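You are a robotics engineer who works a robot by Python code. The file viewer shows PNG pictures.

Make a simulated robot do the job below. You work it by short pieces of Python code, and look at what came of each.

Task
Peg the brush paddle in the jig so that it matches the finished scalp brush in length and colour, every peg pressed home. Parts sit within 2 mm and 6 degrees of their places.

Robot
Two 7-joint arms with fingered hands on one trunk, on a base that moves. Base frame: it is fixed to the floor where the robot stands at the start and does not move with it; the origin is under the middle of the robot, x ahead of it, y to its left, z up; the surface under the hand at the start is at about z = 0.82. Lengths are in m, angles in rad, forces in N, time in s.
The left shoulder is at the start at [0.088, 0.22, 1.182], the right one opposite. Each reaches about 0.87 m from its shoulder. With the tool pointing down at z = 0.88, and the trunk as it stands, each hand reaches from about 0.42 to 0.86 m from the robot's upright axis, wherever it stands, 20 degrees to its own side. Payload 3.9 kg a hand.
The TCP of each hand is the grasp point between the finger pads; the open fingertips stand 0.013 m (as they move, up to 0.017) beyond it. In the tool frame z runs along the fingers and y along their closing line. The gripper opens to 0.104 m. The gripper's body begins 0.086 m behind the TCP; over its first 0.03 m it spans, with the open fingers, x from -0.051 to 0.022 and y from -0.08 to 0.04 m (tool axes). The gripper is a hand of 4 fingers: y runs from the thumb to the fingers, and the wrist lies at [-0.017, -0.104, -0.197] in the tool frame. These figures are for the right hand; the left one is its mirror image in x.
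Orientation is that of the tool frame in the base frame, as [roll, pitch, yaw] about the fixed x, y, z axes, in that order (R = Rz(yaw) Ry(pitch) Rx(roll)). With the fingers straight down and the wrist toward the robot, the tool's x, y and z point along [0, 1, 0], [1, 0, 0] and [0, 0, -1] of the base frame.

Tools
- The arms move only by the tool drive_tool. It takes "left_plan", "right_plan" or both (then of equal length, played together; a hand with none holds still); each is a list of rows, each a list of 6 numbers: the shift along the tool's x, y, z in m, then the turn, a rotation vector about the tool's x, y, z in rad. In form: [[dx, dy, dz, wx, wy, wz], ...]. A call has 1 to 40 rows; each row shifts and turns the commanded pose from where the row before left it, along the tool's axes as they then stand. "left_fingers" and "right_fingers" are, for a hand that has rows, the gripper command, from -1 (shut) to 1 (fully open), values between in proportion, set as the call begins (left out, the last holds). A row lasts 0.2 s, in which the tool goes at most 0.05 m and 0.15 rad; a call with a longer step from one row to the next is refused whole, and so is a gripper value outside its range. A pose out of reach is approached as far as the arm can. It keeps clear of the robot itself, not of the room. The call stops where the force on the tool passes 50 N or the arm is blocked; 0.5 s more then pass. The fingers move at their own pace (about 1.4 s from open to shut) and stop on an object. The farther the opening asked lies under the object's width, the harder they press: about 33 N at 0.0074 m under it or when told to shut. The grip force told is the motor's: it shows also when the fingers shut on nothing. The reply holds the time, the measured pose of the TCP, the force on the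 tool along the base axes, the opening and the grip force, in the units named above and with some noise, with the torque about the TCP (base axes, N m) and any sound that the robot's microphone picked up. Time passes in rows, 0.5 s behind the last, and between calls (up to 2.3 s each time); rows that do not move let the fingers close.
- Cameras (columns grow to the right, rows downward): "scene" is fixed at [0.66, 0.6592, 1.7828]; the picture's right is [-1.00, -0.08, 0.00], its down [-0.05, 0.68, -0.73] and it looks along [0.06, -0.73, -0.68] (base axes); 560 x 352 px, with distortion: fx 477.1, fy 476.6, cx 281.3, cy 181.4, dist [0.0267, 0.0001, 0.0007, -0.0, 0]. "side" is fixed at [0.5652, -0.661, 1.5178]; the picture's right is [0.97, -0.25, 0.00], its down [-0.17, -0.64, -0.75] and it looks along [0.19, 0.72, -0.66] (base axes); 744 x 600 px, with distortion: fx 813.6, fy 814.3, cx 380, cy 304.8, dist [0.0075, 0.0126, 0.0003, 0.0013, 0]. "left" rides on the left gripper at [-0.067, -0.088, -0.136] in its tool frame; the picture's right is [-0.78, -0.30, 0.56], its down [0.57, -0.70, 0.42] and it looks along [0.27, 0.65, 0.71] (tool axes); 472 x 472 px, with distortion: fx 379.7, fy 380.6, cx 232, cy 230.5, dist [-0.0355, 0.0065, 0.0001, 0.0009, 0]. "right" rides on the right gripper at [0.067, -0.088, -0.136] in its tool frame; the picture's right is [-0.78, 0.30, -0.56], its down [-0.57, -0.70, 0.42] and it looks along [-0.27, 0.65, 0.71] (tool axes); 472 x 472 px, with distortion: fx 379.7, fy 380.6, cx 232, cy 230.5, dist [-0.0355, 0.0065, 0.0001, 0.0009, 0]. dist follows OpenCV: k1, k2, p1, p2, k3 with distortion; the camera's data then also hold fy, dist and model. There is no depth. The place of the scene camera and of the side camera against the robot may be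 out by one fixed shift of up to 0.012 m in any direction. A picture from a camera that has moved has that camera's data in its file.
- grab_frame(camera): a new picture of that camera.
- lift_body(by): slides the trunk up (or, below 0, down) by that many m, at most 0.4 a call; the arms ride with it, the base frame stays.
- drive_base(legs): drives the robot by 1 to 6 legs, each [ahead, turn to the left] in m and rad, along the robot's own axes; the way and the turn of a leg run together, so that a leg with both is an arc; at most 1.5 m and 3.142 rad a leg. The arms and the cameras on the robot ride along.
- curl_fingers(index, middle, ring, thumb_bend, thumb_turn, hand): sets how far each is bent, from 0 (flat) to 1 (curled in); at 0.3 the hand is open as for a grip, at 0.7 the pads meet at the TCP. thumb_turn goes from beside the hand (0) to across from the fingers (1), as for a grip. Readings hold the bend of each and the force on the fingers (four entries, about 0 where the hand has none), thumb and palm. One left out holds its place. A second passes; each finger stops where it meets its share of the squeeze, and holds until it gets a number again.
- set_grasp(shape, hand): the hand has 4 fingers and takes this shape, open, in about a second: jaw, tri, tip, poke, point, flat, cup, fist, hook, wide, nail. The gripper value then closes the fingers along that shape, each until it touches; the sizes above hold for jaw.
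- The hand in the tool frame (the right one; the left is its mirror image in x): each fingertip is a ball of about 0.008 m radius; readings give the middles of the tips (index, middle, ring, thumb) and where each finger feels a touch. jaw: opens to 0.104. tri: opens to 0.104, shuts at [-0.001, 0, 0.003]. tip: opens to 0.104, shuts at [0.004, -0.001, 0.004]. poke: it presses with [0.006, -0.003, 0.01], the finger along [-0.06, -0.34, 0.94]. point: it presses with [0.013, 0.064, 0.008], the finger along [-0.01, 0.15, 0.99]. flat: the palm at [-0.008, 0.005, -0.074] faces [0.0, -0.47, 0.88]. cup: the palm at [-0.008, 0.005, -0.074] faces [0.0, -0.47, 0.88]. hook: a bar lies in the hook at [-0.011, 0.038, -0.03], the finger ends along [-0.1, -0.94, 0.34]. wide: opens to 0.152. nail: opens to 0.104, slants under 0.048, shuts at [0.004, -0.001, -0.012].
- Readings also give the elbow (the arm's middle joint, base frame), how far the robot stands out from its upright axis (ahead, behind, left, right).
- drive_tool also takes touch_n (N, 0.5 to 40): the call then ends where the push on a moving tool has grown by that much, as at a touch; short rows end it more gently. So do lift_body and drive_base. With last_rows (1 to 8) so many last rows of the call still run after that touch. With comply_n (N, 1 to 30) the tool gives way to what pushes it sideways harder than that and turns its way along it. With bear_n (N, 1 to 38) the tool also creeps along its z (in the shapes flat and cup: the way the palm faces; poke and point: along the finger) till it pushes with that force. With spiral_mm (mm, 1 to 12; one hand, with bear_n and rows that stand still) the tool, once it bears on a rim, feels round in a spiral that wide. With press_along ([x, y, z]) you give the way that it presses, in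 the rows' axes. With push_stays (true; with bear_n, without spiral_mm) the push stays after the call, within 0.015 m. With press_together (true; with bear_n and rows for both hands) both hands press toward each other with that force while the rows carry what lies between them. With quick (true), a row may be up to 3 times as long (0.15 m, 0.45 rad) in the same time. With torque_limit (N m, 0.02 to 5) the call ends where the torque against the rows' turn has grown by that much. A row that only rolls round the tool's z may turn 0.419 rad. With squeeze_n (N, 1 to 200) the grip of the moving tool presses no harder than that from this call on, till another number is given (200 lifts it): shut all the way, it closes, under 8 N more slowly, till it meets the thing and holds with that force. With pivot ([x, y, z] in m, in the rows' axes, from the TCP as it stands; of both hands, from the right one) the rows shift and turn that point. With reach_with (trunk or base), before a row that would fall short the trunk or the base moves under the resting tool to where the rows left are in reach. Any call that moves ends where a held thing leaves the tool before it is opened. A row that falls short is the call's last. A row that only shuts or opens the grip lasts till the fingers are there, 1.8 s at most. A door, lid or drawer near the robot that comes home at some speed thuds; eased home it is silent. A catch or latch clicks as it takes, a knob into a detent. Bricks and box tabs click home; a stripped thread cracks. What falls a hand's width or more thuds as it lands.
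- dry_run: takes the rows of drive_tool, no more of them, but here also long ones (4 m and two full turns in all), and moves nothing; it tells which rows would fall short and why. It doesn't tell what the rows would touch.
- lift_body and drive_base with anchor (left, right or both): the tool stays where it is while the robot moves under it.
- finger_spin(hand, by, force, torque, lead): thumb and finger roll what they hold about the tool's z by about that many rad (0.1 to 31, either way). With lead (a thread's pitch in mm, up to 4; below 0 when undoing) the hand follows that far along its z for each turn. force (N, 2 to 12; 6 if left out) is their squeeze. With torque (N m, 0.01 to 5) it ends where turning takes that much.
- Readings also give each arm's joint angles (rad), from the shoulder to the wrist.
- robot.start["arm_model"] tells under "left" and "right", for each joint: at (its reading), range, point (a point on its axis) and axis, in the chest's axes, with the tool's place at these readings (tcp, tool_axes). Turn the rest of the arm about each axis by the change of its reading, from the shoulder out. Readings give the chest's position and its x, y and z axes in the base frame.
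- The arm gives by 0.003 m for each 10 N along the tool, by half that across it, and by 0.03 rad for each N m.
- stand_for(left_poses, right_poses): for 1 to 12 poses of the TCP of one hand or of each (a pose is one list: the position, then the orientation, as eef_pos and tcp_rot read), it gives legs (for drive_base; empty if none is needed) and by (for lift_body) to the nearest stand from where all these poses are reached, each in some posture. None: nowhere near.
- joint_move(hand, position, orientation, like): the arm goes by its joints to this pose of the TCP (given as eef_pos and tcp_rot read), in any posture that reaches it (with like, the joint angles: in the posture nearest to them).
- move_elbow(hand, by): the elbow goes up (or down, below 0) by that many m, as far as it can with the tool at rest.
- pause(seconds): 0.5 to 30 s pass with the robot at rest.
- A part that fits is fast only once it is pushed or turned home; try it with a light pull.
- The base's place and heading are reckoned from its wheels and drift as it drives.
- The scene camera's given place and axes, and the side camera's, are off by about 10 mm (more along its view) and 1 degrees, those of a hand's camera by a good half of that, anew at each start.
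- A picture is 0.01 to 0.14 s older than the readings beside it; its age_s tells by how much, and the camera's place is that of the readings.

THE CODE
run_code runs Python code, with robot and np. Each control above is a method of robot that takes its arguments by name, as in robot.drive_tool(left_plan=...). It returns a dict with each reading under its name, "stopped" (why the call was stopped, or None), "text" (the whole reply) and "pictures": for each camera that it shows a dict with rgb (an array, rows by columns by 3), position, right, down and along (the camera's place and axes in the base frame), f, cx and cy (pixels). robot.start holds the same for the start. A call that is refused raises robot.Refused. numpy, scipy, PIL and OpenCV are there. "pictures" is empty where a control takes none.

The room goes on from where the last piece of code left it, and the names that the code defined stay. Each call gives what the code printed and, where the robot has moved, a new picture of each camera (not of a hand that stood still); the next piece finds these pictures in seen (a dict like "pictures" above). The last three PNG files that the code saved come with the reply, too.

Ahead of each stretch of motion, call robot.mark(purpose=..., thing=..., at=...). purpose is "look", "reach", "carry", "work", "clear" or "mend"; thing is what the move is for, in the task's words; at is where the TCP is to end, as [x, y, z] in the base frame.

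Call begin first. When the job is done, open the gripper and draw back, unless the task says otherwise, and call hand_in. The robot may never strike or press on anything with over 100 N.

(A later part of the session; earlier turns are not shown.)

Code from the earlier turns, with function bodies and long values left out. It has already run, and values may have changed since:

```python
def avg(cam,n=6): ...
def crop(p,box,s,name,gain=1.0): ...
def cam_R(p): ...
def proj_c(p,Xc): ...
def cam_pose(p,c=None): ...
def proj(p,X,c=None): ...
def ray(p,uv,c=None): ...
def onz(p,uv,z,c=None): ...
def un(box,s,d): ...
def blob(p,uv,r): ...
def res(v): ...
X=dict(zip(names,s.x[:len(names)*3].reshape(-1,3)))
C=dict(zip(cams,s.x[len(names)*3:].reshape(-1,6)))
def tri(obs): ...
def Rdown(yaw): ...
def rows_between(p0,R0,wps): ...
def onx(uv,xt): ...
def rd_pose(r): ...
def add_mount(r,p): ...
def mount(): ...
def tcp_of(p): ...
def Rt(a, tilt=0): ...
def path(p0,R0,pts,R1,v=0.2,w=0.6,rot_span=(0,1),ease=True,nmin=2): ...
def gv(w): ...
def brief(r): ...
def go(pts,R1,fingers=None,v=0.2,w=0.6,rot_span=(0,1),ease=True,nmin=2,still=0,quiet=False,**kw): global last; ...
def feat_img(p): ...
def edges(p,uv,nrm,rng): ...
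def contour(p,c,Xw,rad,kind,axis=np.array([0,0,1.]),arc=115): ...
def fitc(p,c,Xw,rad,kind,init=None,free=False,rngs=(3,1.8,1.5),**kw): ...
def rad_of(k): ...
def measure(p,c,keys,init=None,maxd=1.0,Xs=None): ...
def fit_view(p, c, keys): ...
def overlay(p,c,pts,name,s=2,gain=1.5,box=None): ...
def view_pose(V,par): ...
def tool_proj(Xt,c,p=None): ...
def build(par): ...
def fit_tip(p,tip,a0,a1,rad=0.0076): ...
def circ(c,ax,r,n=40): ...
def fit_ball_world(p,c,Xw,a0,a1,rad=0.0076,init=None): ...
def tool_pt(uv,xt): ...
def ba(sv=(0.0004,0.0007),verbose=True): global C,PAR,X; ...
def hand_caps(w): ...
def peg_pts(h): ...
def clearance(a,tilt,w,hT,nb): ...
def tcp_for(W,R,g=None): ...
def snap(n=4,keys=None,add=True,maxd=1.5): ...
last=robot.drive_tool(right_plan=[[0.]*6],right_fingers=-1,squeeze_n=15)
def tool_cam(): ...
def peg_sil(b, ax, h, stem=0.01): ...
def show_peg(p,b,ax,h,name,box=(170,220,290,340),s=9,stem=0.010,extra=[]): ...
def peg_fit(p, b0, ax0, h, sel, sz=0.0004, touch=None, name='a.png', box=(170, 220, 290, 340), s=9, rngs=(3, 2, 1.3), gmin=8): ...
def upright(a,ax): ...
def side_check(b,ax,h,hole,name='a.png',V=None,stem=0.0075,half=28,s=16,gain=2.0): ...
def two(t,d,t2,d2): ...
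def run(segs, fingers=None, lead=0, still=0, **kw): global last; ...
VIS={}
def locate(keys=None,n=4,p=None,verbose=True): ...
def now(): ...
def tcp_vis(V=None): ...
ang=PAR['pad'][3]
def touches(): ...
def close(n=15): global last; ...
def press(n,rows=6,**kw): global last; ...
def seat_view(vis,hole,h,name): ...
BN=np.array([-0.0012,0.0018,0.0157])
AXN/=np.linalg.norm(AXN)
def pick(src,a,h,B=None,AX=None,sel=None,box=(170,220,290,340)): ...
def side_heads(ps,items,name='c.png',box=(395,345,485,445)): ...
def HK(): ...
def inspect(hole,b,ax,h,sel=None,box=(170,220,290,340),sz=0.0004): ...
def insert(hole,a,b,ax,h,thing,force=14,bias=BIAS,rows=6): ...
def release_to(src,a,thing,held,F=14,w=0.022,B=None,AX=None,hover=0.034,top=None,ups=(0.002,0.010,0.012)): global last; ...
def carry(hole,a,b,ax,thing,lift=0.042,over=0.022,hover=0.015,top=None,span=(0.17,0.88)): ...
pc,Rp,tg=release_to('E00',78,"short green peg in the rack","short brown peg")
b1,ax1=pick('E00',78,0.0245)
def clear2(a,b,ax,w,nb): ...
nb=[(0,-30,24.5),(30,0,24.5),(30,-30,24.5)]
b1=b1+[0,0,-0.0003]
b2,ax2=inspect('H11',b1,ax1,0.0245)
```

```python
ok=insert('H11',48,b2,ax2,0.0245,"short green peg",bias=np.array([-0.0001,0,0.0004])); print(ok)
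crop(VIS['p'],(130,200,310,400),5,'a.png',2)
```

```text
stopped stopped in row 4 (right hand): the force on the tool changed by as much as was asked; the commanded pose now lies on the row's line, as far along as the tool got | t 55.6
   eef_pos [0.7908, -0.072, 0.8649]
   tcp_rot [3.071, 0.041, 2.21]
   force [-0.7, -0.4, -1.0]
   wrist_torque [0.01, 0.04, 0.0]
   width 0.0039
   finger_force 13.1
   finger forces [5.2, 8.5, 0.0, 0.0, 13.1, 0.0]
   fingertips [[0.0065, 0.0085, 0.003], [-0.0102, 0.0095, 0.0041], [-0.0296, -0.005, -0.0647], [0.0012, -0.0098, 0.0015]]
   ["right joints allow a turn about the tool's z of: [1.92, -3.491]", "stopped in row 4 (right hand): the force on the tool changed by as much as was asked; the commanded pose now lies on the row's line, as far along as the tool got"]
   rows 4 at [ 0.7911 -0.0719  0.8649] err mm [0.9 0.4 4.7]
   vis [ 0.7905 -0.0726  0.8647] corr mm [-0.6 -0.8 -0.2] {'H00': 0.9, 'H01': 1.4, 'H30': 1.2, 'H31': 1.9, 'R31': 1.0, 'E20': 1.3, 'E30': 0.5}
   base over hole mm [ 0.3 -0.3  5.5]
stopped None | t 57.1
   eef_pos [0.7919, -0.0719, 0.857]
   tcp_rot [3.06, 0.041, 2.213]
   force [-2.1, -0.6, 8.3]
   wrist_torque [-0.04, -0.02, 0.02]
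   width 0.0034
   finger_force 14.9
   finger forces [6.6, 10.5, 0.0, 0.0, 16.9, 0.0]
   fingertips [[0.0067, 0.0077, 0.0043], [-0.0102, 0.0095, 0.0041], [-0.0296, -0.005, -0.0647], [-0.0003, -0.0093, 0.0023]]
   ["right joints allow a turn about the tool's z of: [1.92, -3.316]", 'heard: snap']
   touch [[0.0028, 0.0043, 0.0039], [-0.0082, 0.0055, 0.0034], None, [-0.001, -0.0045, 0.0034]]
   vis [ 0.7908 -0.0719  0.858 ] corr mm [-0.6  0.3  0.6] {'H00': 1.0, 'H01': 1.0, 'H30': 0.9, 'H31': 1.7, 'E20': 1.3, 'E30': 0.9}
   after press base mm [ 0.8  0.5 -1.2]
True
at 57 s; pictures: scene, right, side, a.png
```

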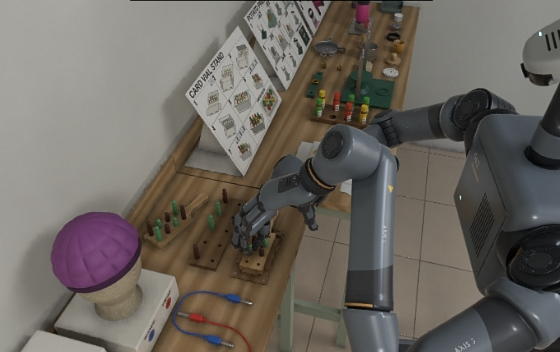

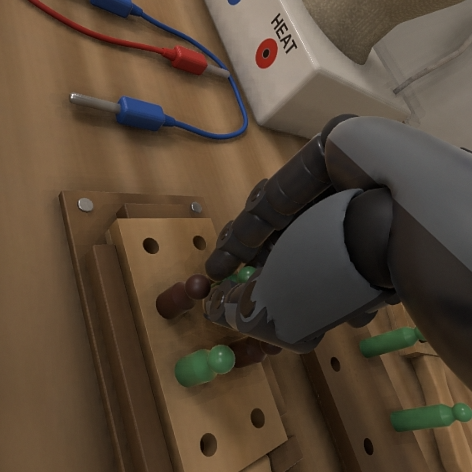

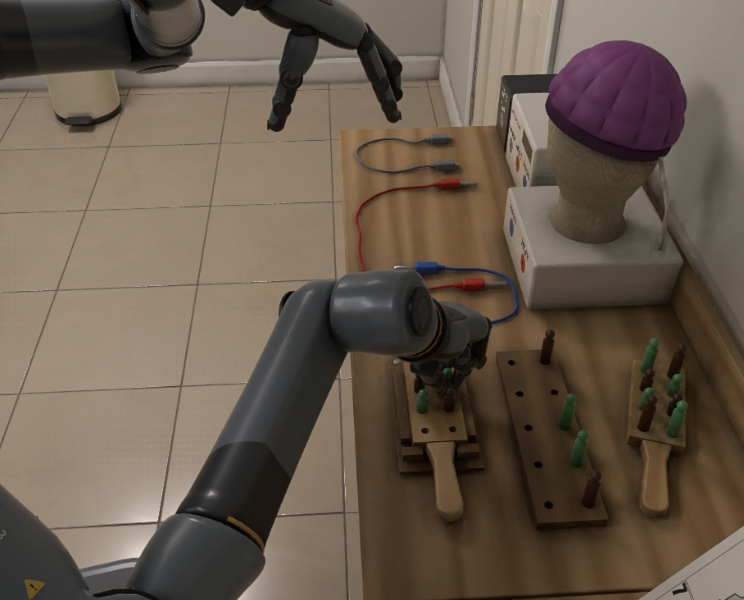

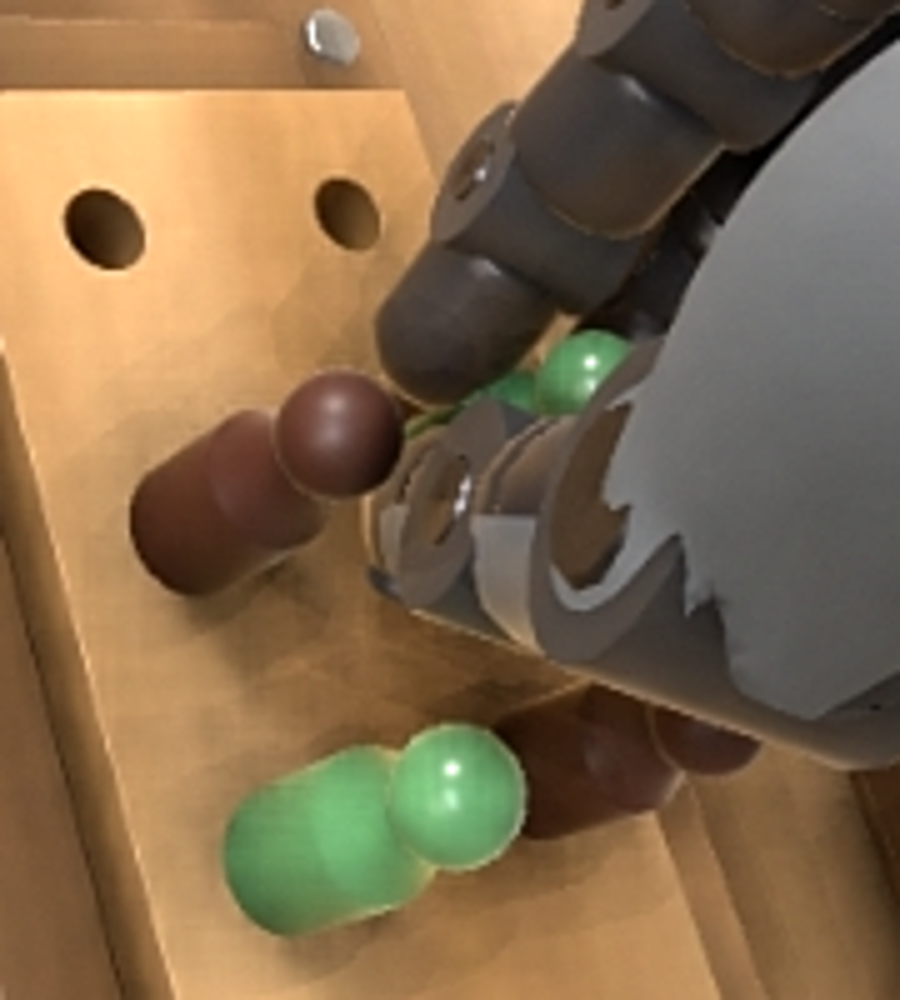

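```python
BL=np.array([-0.0005,-0.0002,0.0355]); AXL=AXN.copy()
for nm,nb in [('H30',[(-30,0,24.5),(-30,30,24.5)]),('H31',[(0,-30,44.5),(-30,0,24.5),(-30,-30,24.5)]),('H00',[(30,0,24.5),(30,30,24.5)]),('H01',[(0,-30,44.5),(30,0,24.5),(30,-30,24.5)]),('R',[(-50,0,44.5)])]:
    print(nm)
    for a in [15,25,35,45,55]: print('  ',a,clear2(a,BL,AXL,5,nb),clear2(a,BL,AXL,16 if nm!='R' else 22,nb))
```

```text
H30
   15 [ 6.1 16.9] [ 7.2 12.6]
   25 [ 4.9 18.3] [ 4.6 13.8]
   35 [ 4.3 20.2] [ 2.5 15.6]
   45 [ 4.5 20.6] [ 1.2 16.8]
   55 [ 5.3 19.1] [ 1.  15.1]
H31
   15 [-6.5  6.1 22.5] [-8.4  7.2 21.6]
   25 [-3.2  4.9 24.5] [-3.8  4.6 24.7]
   35 [ 0.8  4.3 22.2] [ 0.3  2.5 25.1]
   45 [ 4.5  4.5 20.2] [ 4.   1.2 22. ]
   55 [ 7.4  5.3 18.4] [ 7.5  1.  19.2]
H00
   15 [15.  19.1] [18.8 17.5]
   25 [16.3 20.1] [16.7 19.8]
   35 [14.1 21.6] [13.6 22.4]
   45 [11.9 23.3] [10.5 25.1]
   55 [ 9.8 25.2] [ 7.5 28. ]
H01
   15 [-6.5 15.  19.5] [-8.4 18.8 16.4]
   25 [-3.2 16.3 17.3] [-3.8 16.7 13.7]
   35 [ 0.8 14.1 15.4] [ 0.3 13.6 11.4]
   45 [ 4.5 11.9 14.3] [ 4.  10.5 10.1]
   55 [ 7.4  9.8 14.1] [ 7.5  7.5 10. ]
R
   15 [21.7] [22.9]
   25 [19.] [18.7]
   35 [16.8] [14.9]
   45 [15.5] [12.]
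   55 [15.3] [10.3]
at 57 s; pictures: none, as the robot has not moved
```

```python
def release_to(src,a,thing,held,F=14,w=0.022,w2=0.022,B=None,AX=None,hover=0.034,top=None,ups=(0.002,0.010,0.012)):
    global last
    B=BN if B is None else B; AX=AXN if AX is None else AX
    q,Q=now(); Rp=upright(a,AX); tg=X[src]-Rp@B; hov=tg+[0,0,hover]
    robot.mark(purpose="clear",thing=held,at=[float(v) for v in q+[0,0,sum(ups)]])
    rel=Q.T@[0,0,0.00064*F]; up=Q.T@[0,0,1.]
    last=robot.drive_tool(right_plan=[[float(v) for v in np.r_[rel,0,0,0]]]+[[float(v) for v in np.r_[up*d,0,0,0]] for d in ups],right_fingers=gv(w)); brief(last)
    locate(); pc=dict(VIS); q,Q=now()
    robot.mark(purpose="reach",thing=thing,at=[float(v) for v in tg])
    top=top or max(q[2]+0.022,hov[2]+0.016)
    run([([np.r_[q[:2],top],np.r_[hov[:2],top],hov],Rp,dict(v=0.17,w=0.7,rot_span=(0.1,0.9)))],still=1,fingers=gv(w2) if w2!=w else None)
    locate(); return pc,Rp,tg
pc,Rp,tg=release_to('E41',35,"long brown peg in the rack","short green peg",w=0.015,B=BL,AX=AXL,ups=(0.002,0.011,0.014))
seat_view(pc,'H11',0.0245,'a.png')
```

```text
stopped None | t 58.4
   eef_pos [0.7923, -0.074, 0.8861]
   tcp_rot [3.07, 0.041, 2.211]
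   force [-0.1, 0.6, -0.3]
   wrist_torque [0.01, -0.02, -0.02]
   width 0.0139
   finger_force 0.0
   finger forces [0.0, 0.0, 0.1, 0.1, 0.1, 0.0]
   fingertips [[0.0089, 0.0145, 0.0048], [-0.0116, 0.015, 0.0039], [-0.0302, -0.0076, -0.0594], [0.0, -0.0171, 0.0029]]
   ["right joints allow a turn about the tool's z of: [1.571, -2.967]"]
   vis [ 0.7921 -0.0726  0.8872] corr mm [-0.1  1.1  1.3] {'H00': 0.5, 'H01': 0.5, 'H30': 0.7, 'H31': 0.8, 'R21': 2.3, 'R31': 1.4, 'E20': 0.7, 'E30': 0.3}
stopped None | t 60.7
   eef_pos [0.8826, -0.2482, 0.9041]
   tcp_rot [3.074, 0.047, 1.99]
   force [0.9, -0.2, -0.4]
   wrist_torque [0.02, 0.01, -0.02]
   width 0.0208
   finger_force 0.1
   finger forces [0.1, 0.1, 0.0, 0.1, 0.1, 0.0]
   fingertips [[0.0078, 0.0192, 0.0043], [-0.0113, 0.0187, 0.0038], [-0.0292, -0.0065, -0.0541], [0.0009, -0.0183, 0.0027]]
   ["right joints allow a turn about the tool's z of: [2.618, -1.571]"]
   rows 11 at [ 0.8835 -0.2477  0.9044] err mm [0.9 0.1 1. ]
   vis [ 0.8829 -0.2468  0.9048] corr mm [-0.5  0.9  0.5] {'R31': 1.0, 'E11': 0.1, 'E20': 0.3, 'E40': 0.5, 'E30': 0.0}
at 61 s; pictures: scene, right, side, a.png
```

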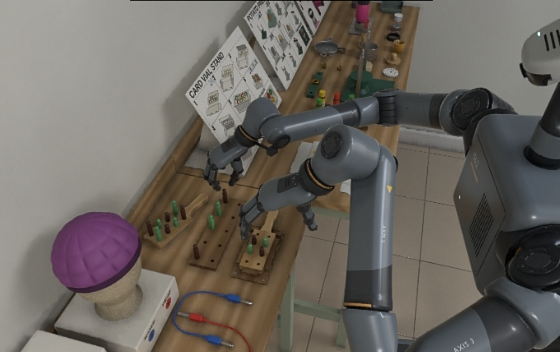

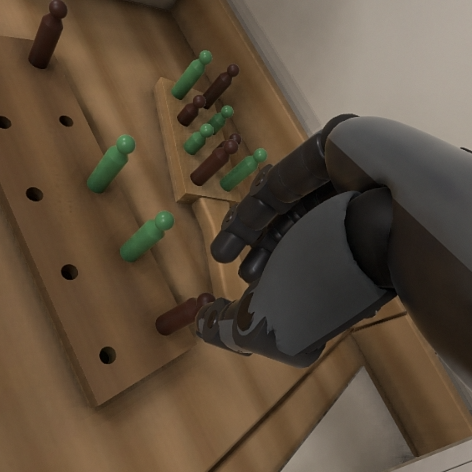

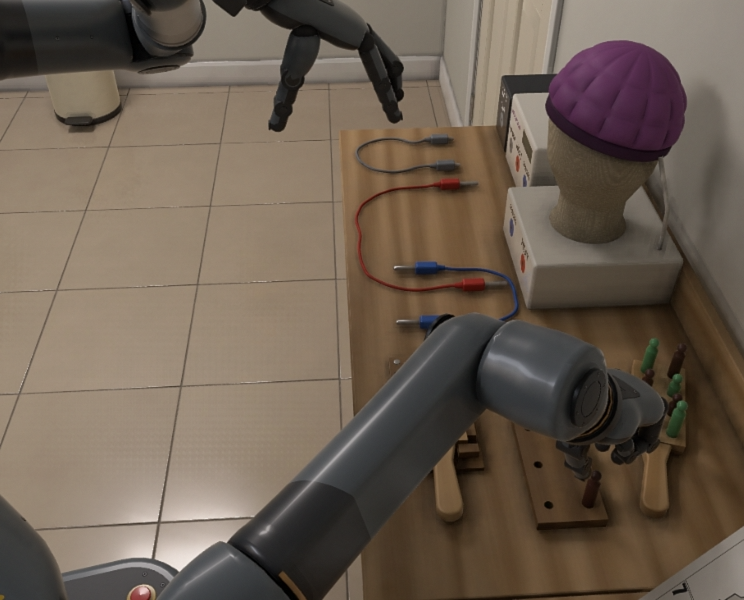

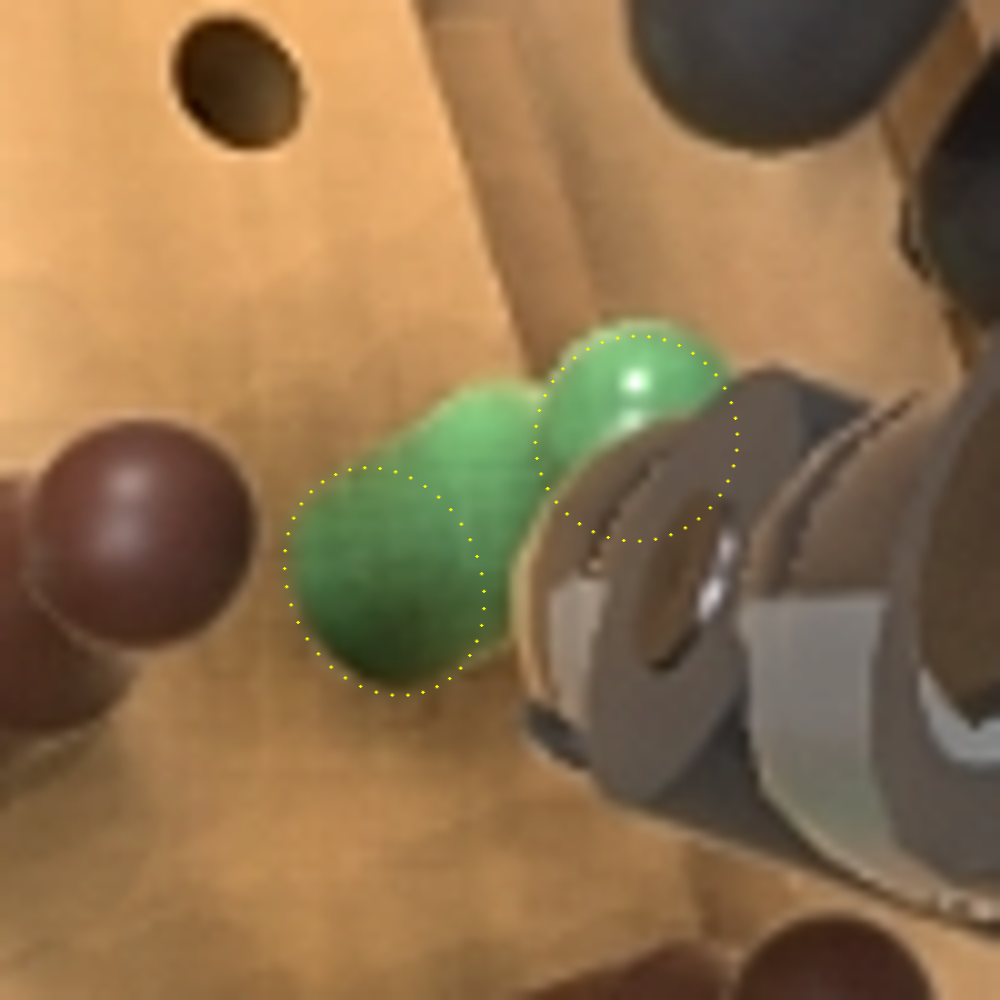

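```python
SELL={'head':(180,295),'base':(130,245)}; BOXL=(160,230,280,350)
b1,ax1=pick('E41',35,0.0445,B=BL,AX=AXL,sel=SELL,box=BOXL)
```

```text
stopped None | t 62.6
   eef_pos [0.8824, -0.2488, 0.8682]
   tcp_rot [3.075, 0.057, 1.987]
   force [-0.1, -0.1, 0.8]
   wrist_torque [0.01, 0.03, -0.01]
   width 0.0208
   finger_force 0.0
   finger forces [0.1, 0.1, 0.0, 0.1, 0.1, 0.1]
   fingertips [[0.0078, 0.0192, 0.0043], [-0.0113, 0.0187, 0.0038], [-0.0292, -0.0065, -0.0541], [0.0009, -0.0183, 0.0027]]
   ["right joints allow a turn about the tool's z of: [2.618, -1.396]"]
   rows 5 at [ 0.8825 -0.2491  0.8678] err mm [-0.1 -1.3 -1.6]
   vis [ 0.8825 -0.2483  0.8685] corr mm [0.1 0.8 0.8] {'R21': 0.7, 'R31': 0.9, 'E11': 0.6, 'E20': 0.2, 'E40': 0.5, 'E30': 0.2, 'E10': 0.3}
   peg in tool mm [ 0.1  0.2 34.7] None
stopped None | t 64.1
   eef_pos [0.8824, -0.2487, 0.8687]
   tcp_rot [3.075, 0.057, 1.987]
   force [-0.1, -0.1, 0.9]
   wrist_torque [-0.02, 0.0, 0.05]
   width 0.004
   finger_force 10.5
   finger forces [4.7, 5.6, 0.0, 0.0, 10.2, 0.0]
   fingertips [[0.008, 0.0087, 0.0045], [-0.0107, 0.0095, 0.0041], [-0.0298, -0.0068, -0.0589], [0.001, -0.0112, 0.003]]
   ["right joints allow a turn about the tool's z of: [2.618, -1.396]"]
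   touch [[0.0042, 0.0057, 0.0038], [-0.0073, 0.0048, 0.004], None, [-0.0014, -0.0049, 0.0026]]
   vis [ 0.8826 -0.2482  0.869 ] corr mm [0.1 0.7 0.8] {'R21': 0.9, 'R31': 1.0, 'E11': 0.4, 'E20': 0.1, 'E40': 0.4, 'E30': 0.3, 'E10': 0.3}
    [ 0.1  0.1 35.2] [-0.0557  0.0663 -0.9962]
base mm [-0.12 -0.17 34.98] lean deg [-3.1  4.4] sd [0.15 0.23 0.42] [0.2 0.3] n [15, 15] med 0.31
at 64 s; pictures: scene, right, side, a.png
```

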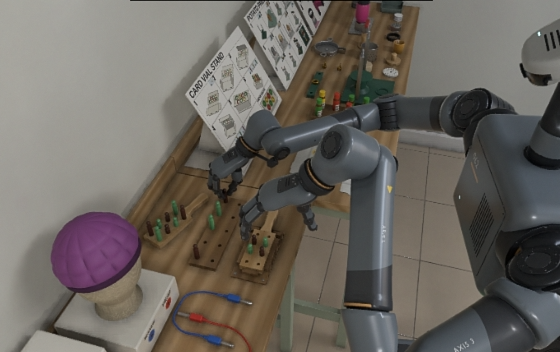

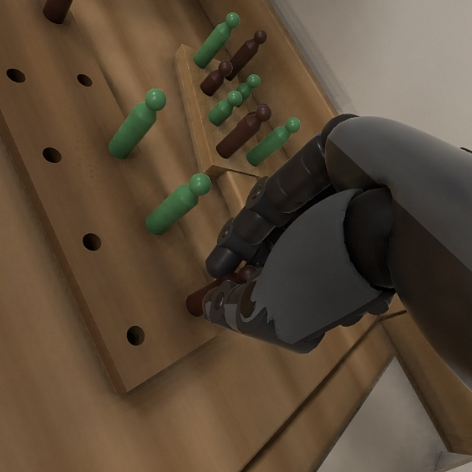

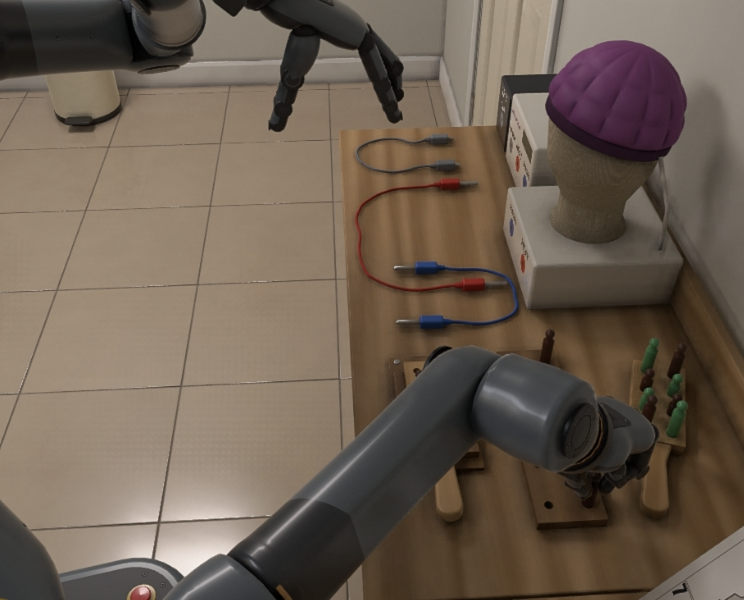

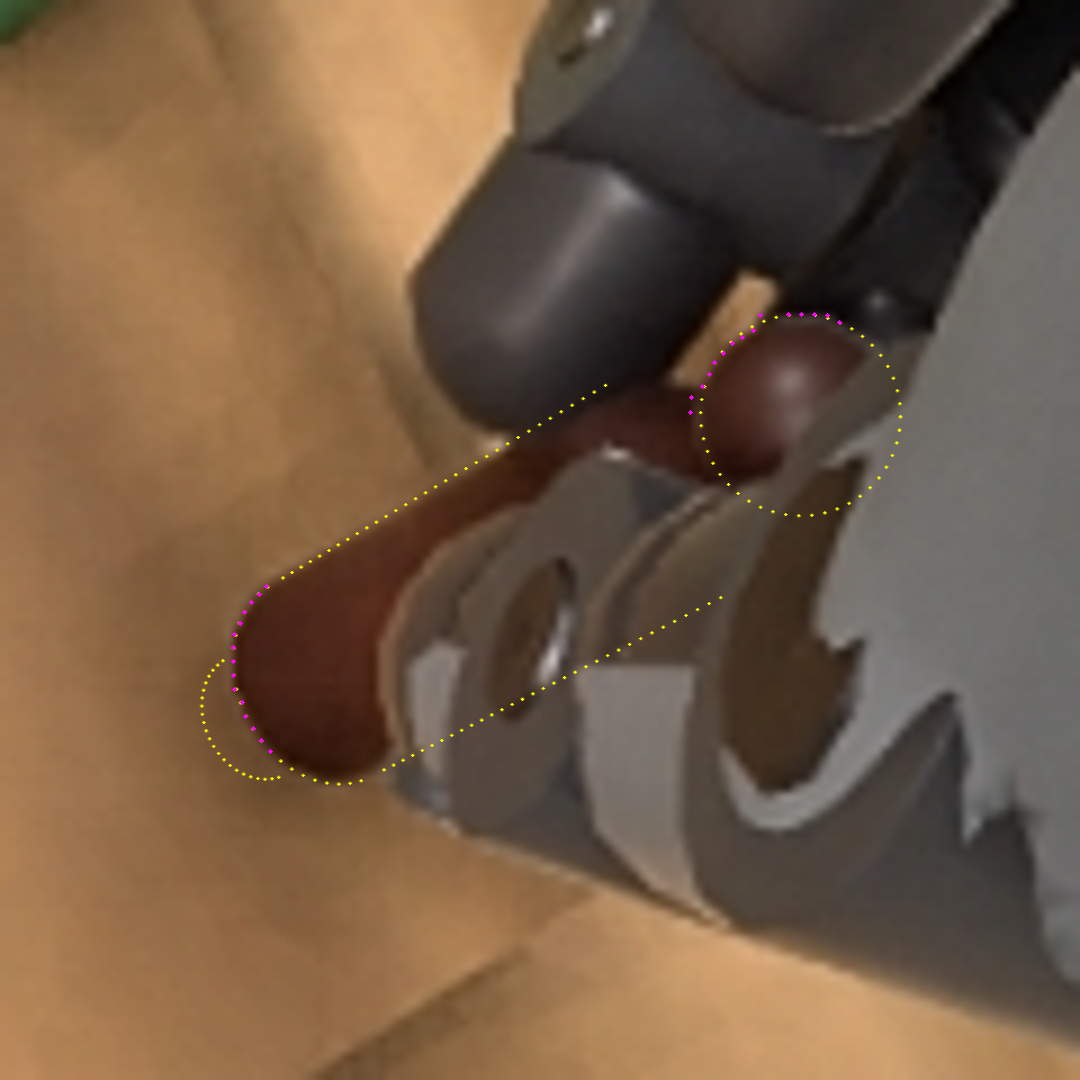

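```python
_ps=peg_sil
def peg_sil(b,ax,h,stem=0.010):
    o=_ps(b,ax,h,stem); o['base2']=o['base']; return o
SELL2={'head':(195,295),'base':(205,250),'base2':(75,120),'s+':(1,15)}
S_=peg_sil(b1,ax1,0.0445); print(tool_proj(S_['s+'][0][[0,14]],C['right']),tool_proj(S_['s-'][0][[0,14]],C['right']))
if tool_proj(S_['s+'][0][0],C['right'])[0][1]>tool_proj(S_['s-'][0][0],C['right'])[0][1]: SELL2['s-']=SELL2.pop('s+')
carry('H30',35,b1,ax1,"long brown peg",lift=0.04,over=0.016)
b2,ax2=inspect('H30',b1,ax1,0.0445,sel=SELL2,box=BOXL)
```

```text
[[202.1791 315.0443]
 [217.558  307.1818]] [[190.9411 293.7133]
 [205.6788 284.9153]]
stopped None | t 66.9
   eef_pos [0.7486, -0.1265, 0.8898]
   tcp_rot [3.063, 0.056, 1.984]
   force [-0.1, -0.1, -0.3]
   wrist_torque [0.02, -0.02, 0.0]
   width 0.0011
   finger_force 10.4
   finger forces [5.1, 6.6, 0.0, 0.0, 10.0, 0.0]
   fingertips [[0.0067, 0.0091, 0.0043], [-0.0108, 0.0082, 0.0059], [-0.0303, -0.0039, -0.0637], [0.001, -0.0112, 0.003]]
   ["right joints allow a turn about the tool's z of: [1.222, -3.84]"]
   rows 13 at [ 0.7488 -0.126   0.8904] err mm [-0.2 -0.6 -2.3]
   vis [ 0.7484 -0.1252  0.8911] corr mm [-0.4  0.8  0.7] {'H00': 0.5, 'H01': 0.2, 'H30': 0.3}
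base mm [-0.93 -0.33 34.99] lean deg [-1.5  3.2] sd [0.16 0.23 0.37] [0.2 0.3] n [13, 3, 4, 15] med 0.45
base-hole mm [-0.39 -0.66 13.41] stem-hole [-0.15 -0.79  5.91] lean deg [-1.8  1. ]
at 67 s; pictures: scene, right, side, b.png, a.png, raw_a.png
```

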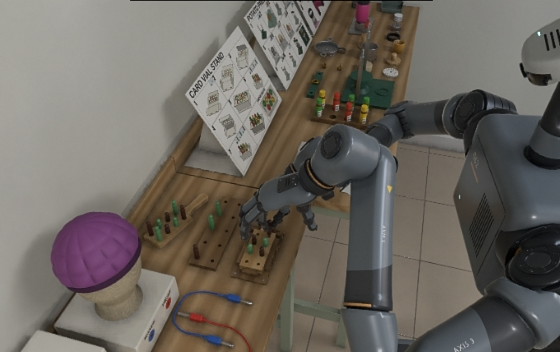

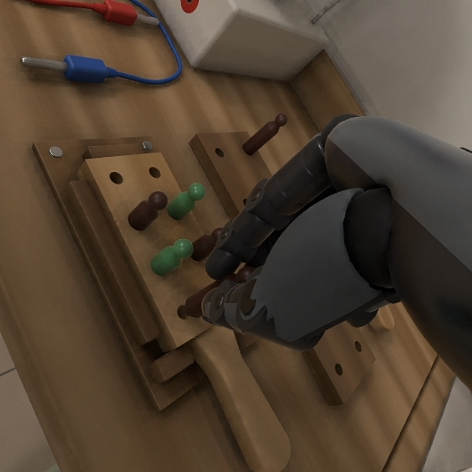

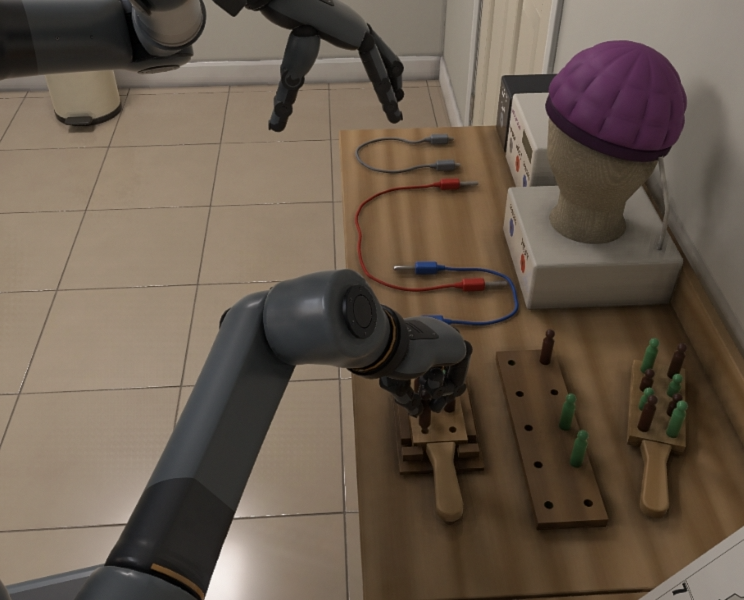

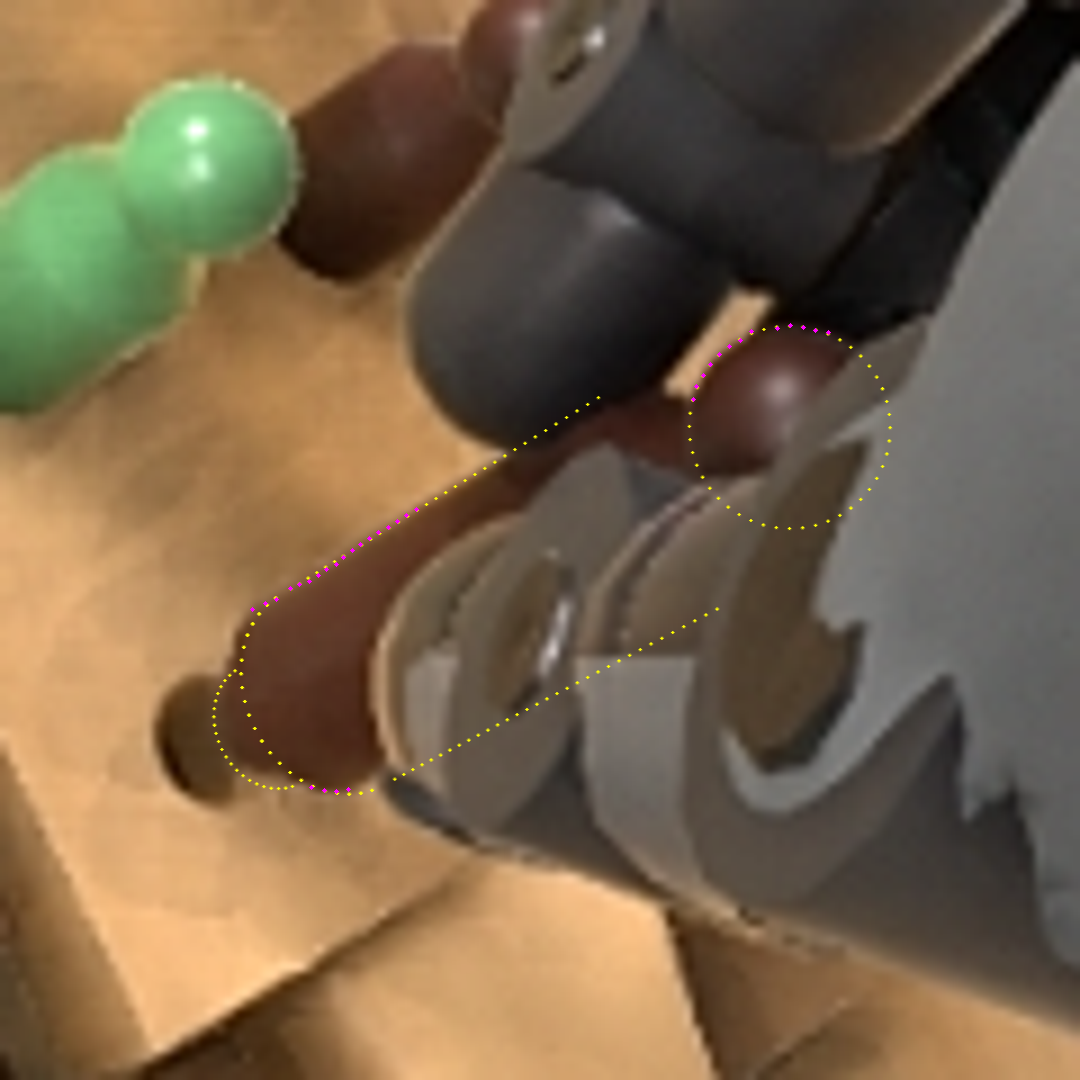

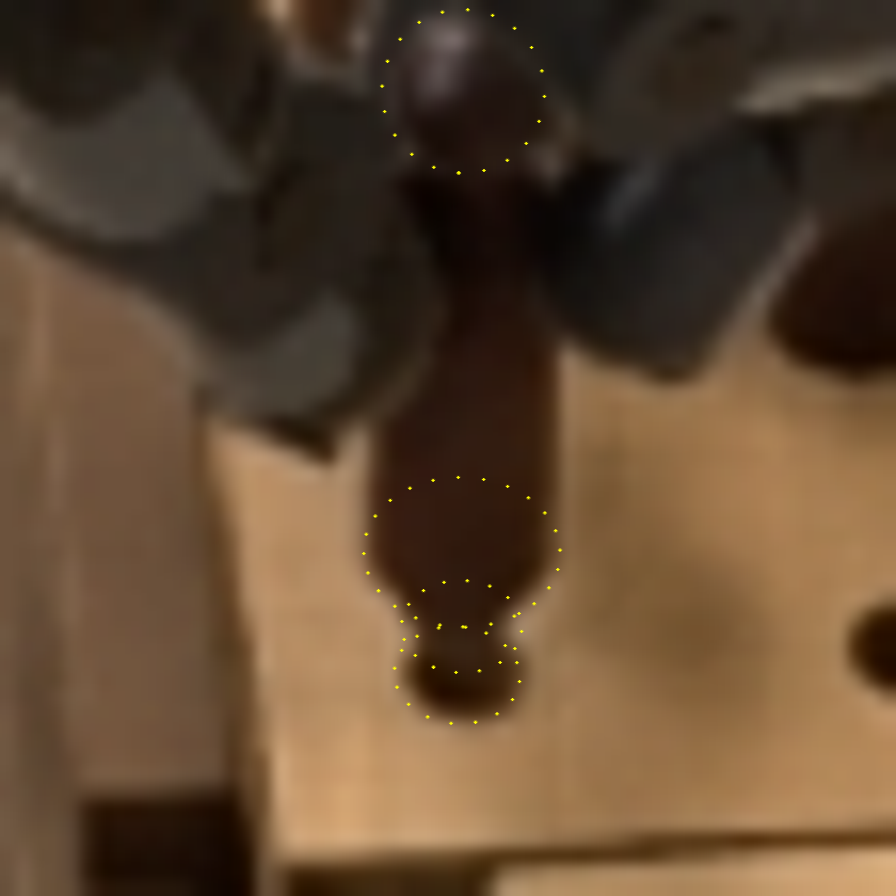

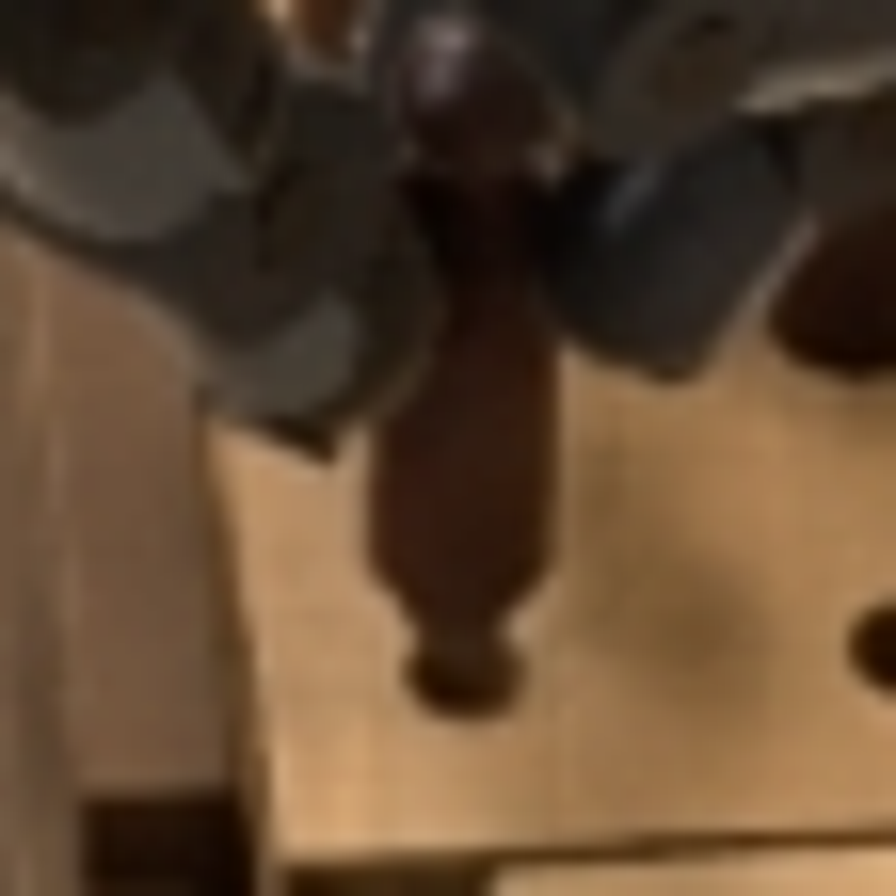

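```python
axm=0.7*ax2+0.3*ax1; axm/=np.linalg.norm(axm)
ok=insert('H30',35,b2,axm,0.0445,"long brown peg",bias=np.array([-0.0003,0,0.0003])); print(ok)
crop(VIS['p'],(130,200,310,400),5,'a.png',2)
```

```text
stopped stopped in row 4 (right hand): the force on the tool changed by as much as was asked; the commanded pose now lies on the row's line, as far along as the tool got | t 68.4
   eef_pos [0.7498, -0.1238, 0.8826]
   tcp_rot [3.082, 0.033, 1.989]
   force [0.3, -1.1, -0.4]
   wrist_torque [-0.05, 0.0, 0.03]
   width 0.0032
   finger_force 13.4
   finger forces [6.4, 9.0, 0.0, 0.0, 13.4, 0.1]
   fingertips [[0.0077, 0.0091, 0.004], [-0.0108, 0.0091, 0.004], [-0.0303, -0.0039, -0.0637], [0.0004, -0.0105, 0.0034]]
   ["right joints allow a turn about the tool's z of: [1.222, -3.84]", "stopped in row 4 (right hand): the force on the tool changed by as much as was asked; the commanded pose now lies on the row's line, as far along as the tool got"]
   rows 4 at [ 0.7498 -0.1244  0.883 ] err mm [-0.1  0.5  4.5]
   vis [ 0.7502 -0.1253  0.8833] corr mm [ 0.4 -0.9  0.3] {'H00': 0.3, 'H01': 0.3, 'R01': 0.5, 'E40': 0.3, 'E00': 0.5, 'E41': 0.1}
   base over hole mm [ 0.3 -0.3  5.8]
stopped None | t 69.9
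   eef_pos [0.751, -0.1245, 0.8766]
   tcp_rot [3.072, 0.036, 1.987]
   force [-0.7, -0.6, 9.5]
   wrist_torque [-0.02, -0.01, -0.01]
   width 0.002
   finger_force 15.4
   finger forces [7.2, 10.7, 0.1, 0.1, 15.7, 0.0]
   fingertips [[0.0069, 0.0081, 0.004], [-0.0105, 0.008, 0.0045], [-0.0303, -0.0039, -0.0637], [0.0004, -0.0105, 0.0034]]
   ["right joints allow a turn about the tool's z of: [1.571, -3.84]", 'heard: snap']
   touch [[0.0032, 0.0048, 0.0039], [-0.0064, 0.005, 0.0046], None, [-0.001, -0.0051, 0.002]]
   vis [ 0.7502 -0.1241  0.8766] corr mm [-1.   0.1 -0.4] {'H01': 0.9, 'R01': 0.3, 'E40': 0.1, 'E00': 1.0, 'E41': 0.0}
   after press base mm [ 0.7  0.9 -0.9]
True
at 70 s; pictures: scene, right, side, a.png
```

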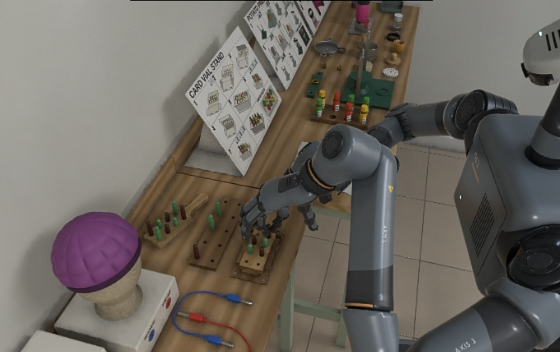

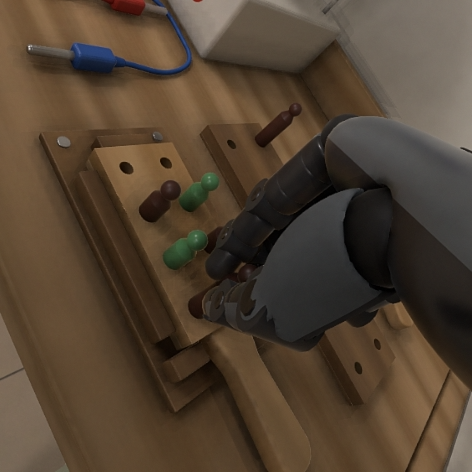

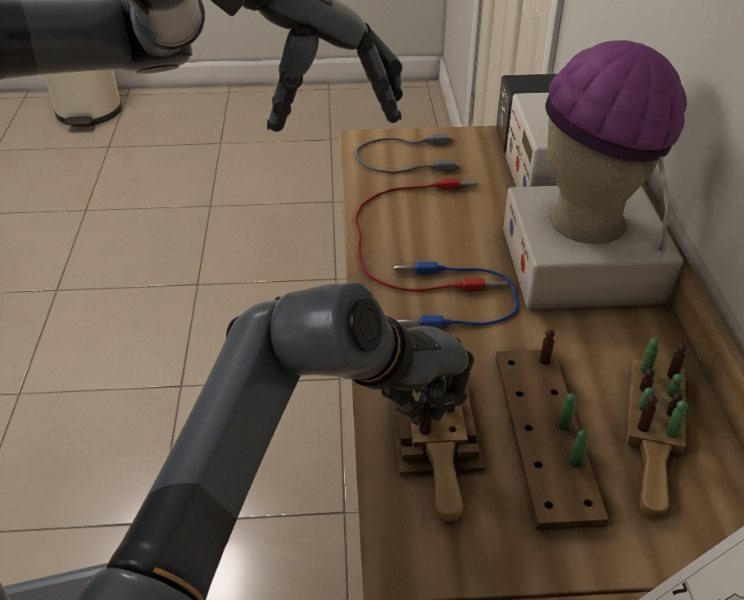

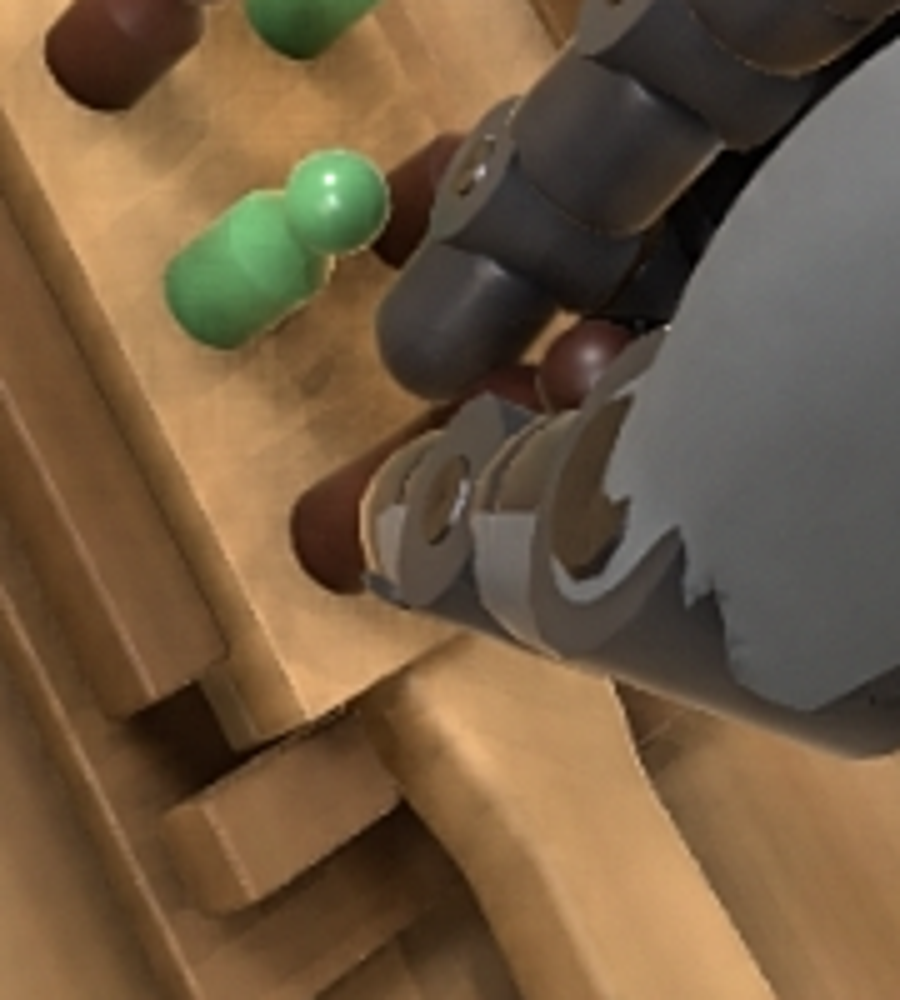

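```python
BL=np.array([-0.0005,0.0002,0.0358]); AXL=np.array([-0.04,0.062,-1.]); AXL/=np.linalg.norm(AXL)
pc,Rp,tg=release_to('E31',45,"long green peg in the rack","long brown peg",w=0.015,B=BL,AX=AXL,ups=(0.002,0.011,0.014))
seat_view(pc,'H30',0.0445,'c.png')
b1,ax1=pick('E31',45,0.0445,B=BL,AX=AXL,sel=SELL,box=BOXL)
```

```text
stopped None | t 71.2
   eef_pos [0.7504, -0.1266, 0.9055]
   tcp_rot [3.079, 0.036, 1.989]
   force [0.6, 0.8, -0.1]
   wrist_torque [0.0, 0.02, -0.01]
   width 0.0141
   finger_force 0.1
   finger forces [0.0, 0.1, 0.1, 0.0, 0.1, 0.0]
   fingertips [[0.0083, 0.0162, 0.0041], [-0.0107, 0.0147, 0.0045], [-0.0297, -0.0069, -0.0575], [-0.0003, -0.016, 0.0028]]
   ["right joints allow a turn about the tool's z of: [1.222, -3.84]"]
   vis [ 0.7506 -0.1261  0.9064] corr mm [-0.1  0.2  0.8] {'H00': 0.3, 'H01': 0.5, 'R01': 0.2, 'E40': 0.3, 'E00': 0.8, 'E41': 0.2}
stopped None | t 73.6
   eef_pos [0.8934, -0.1987, 0.9009]
   tcp_rot [3.078, 0.035, 2.165]
   force [-0.6, 0.4, -0.5]
   wrist_torque [-0.03, 0.02, -0.02]
   width 0.0197
   finger_force 0.1
   finger forces [0.1, 0.0, 0.0, 0.0, 0.1, 0.1]
   fingertips [[0.0078, 0.0192, 0.0037], [-0.0102, 0.0178, 0.0041], [-0.0299, -0.0073, -0.0549], [0.0, -0.0208, 0.0028]]
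   ["right joints allow a turn about the tool's z of: [2.618, -1.222]"]
   rows 10 at [ 0.893  -0.1986  0.9011] err mm [ 1.   1.  -2.6]
   vis [ 0.8925 -0.1979  0.9024] corr mm [-0.5  0.7  1.3] {'R01': 0.2, 'R21': 1.0, 'E11': 0.2, 'E20': 0.2, 'E40': 0.2, 'E30': 0.2, 'E10': 0.1, 'E00': 0.2, 'E41': 0.5}
stopped None | t 75.4
   eef_pos [0.8925, -0.2002, 0.8695]
   tcp_rot [3.078, 0.035, 2.165]
   force [-0.5, 0.9, -0.1]
   wrist_torque [-0.02, 0.02, 0.03]
   width 0.0197
   finger_force 0.1
   finger forces [0.0, 0.0, 0.1, 0.0, 0.0, 0.0]
   fingertips [[0.0078, 0.0192, 0.0037], [-0.0102, 0.0178, 0.0041], [-0.0299, -0.0073, -0.0549], [0.0, -0.0208, 0.0028]]
   ["right joints allow a turn about the tool's z of: [2.618, -1.222]"]
   rows 5 at [ 0.8925 -0.2007  0.8692] err mm [ 0.5 -1.  -0.5]
   vis [ 0.8917 -0.1991  0.8699] corr mm [-0.8  1.6  0.7] {'R01': 1.3, 'R21': 0.7, 'E11': 0.8, 'E20': 0.4, 'E40': 0.2, 'E30': 0.1, 'E10': 0.2, 'E00': 0.4, 'E41': 0.3}
   peg in tool mm [-1.3  0.1 36.1] None
stopped None | t 76.5
   eef_pos [0.8917, -0.2003, 0.8694]
   tcp_rot [3.083, 0.043, 2.164]
   force [0.0, 0.4, 0.1]
   wrist_torque [-0.01, -0.01, -0.01]
   width 0.0017
   finger_force 10.6
   finger forces [1.6, 4.1, 0.1, 0.0, 5.3, 0.0]
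   fingertips [[0.0062, 0.009, 0.0044], [-0.0109, 0.0089, 0.004], [-0.0299, -0.0073, -0.0549], [0.0003, -0.0117, 0.0031]]
   ["right joints allow a turn about the tool's z of: [2.618, -1.222]"]
   touch [[0.0026, 0.0034, 0.004], [-0.0073, 0.0049, 0.0046], None, [0.0, -0.0069, 0.0035]]
   vis [ 0.8922 -0.1991  0.8705] corr mm [-0.7  0.1  0.9] {'R21': 0.9, 'E11': 0.6, 'E20': 0.4, 'E10': 0.2, 'E00': 0.2}
    [-0.7 -0.2 36.6] [-0.0429  0.059  -0.9973]
base mm [-0.91 -1.06 36.6 ] lean deg [-0.6  3.9] sd [0.14 0.22 0.39] [0.2 0.5] n [10, 15] med 0.35
at 76 s; pictures: scene, right, side, c.png, a.png
```

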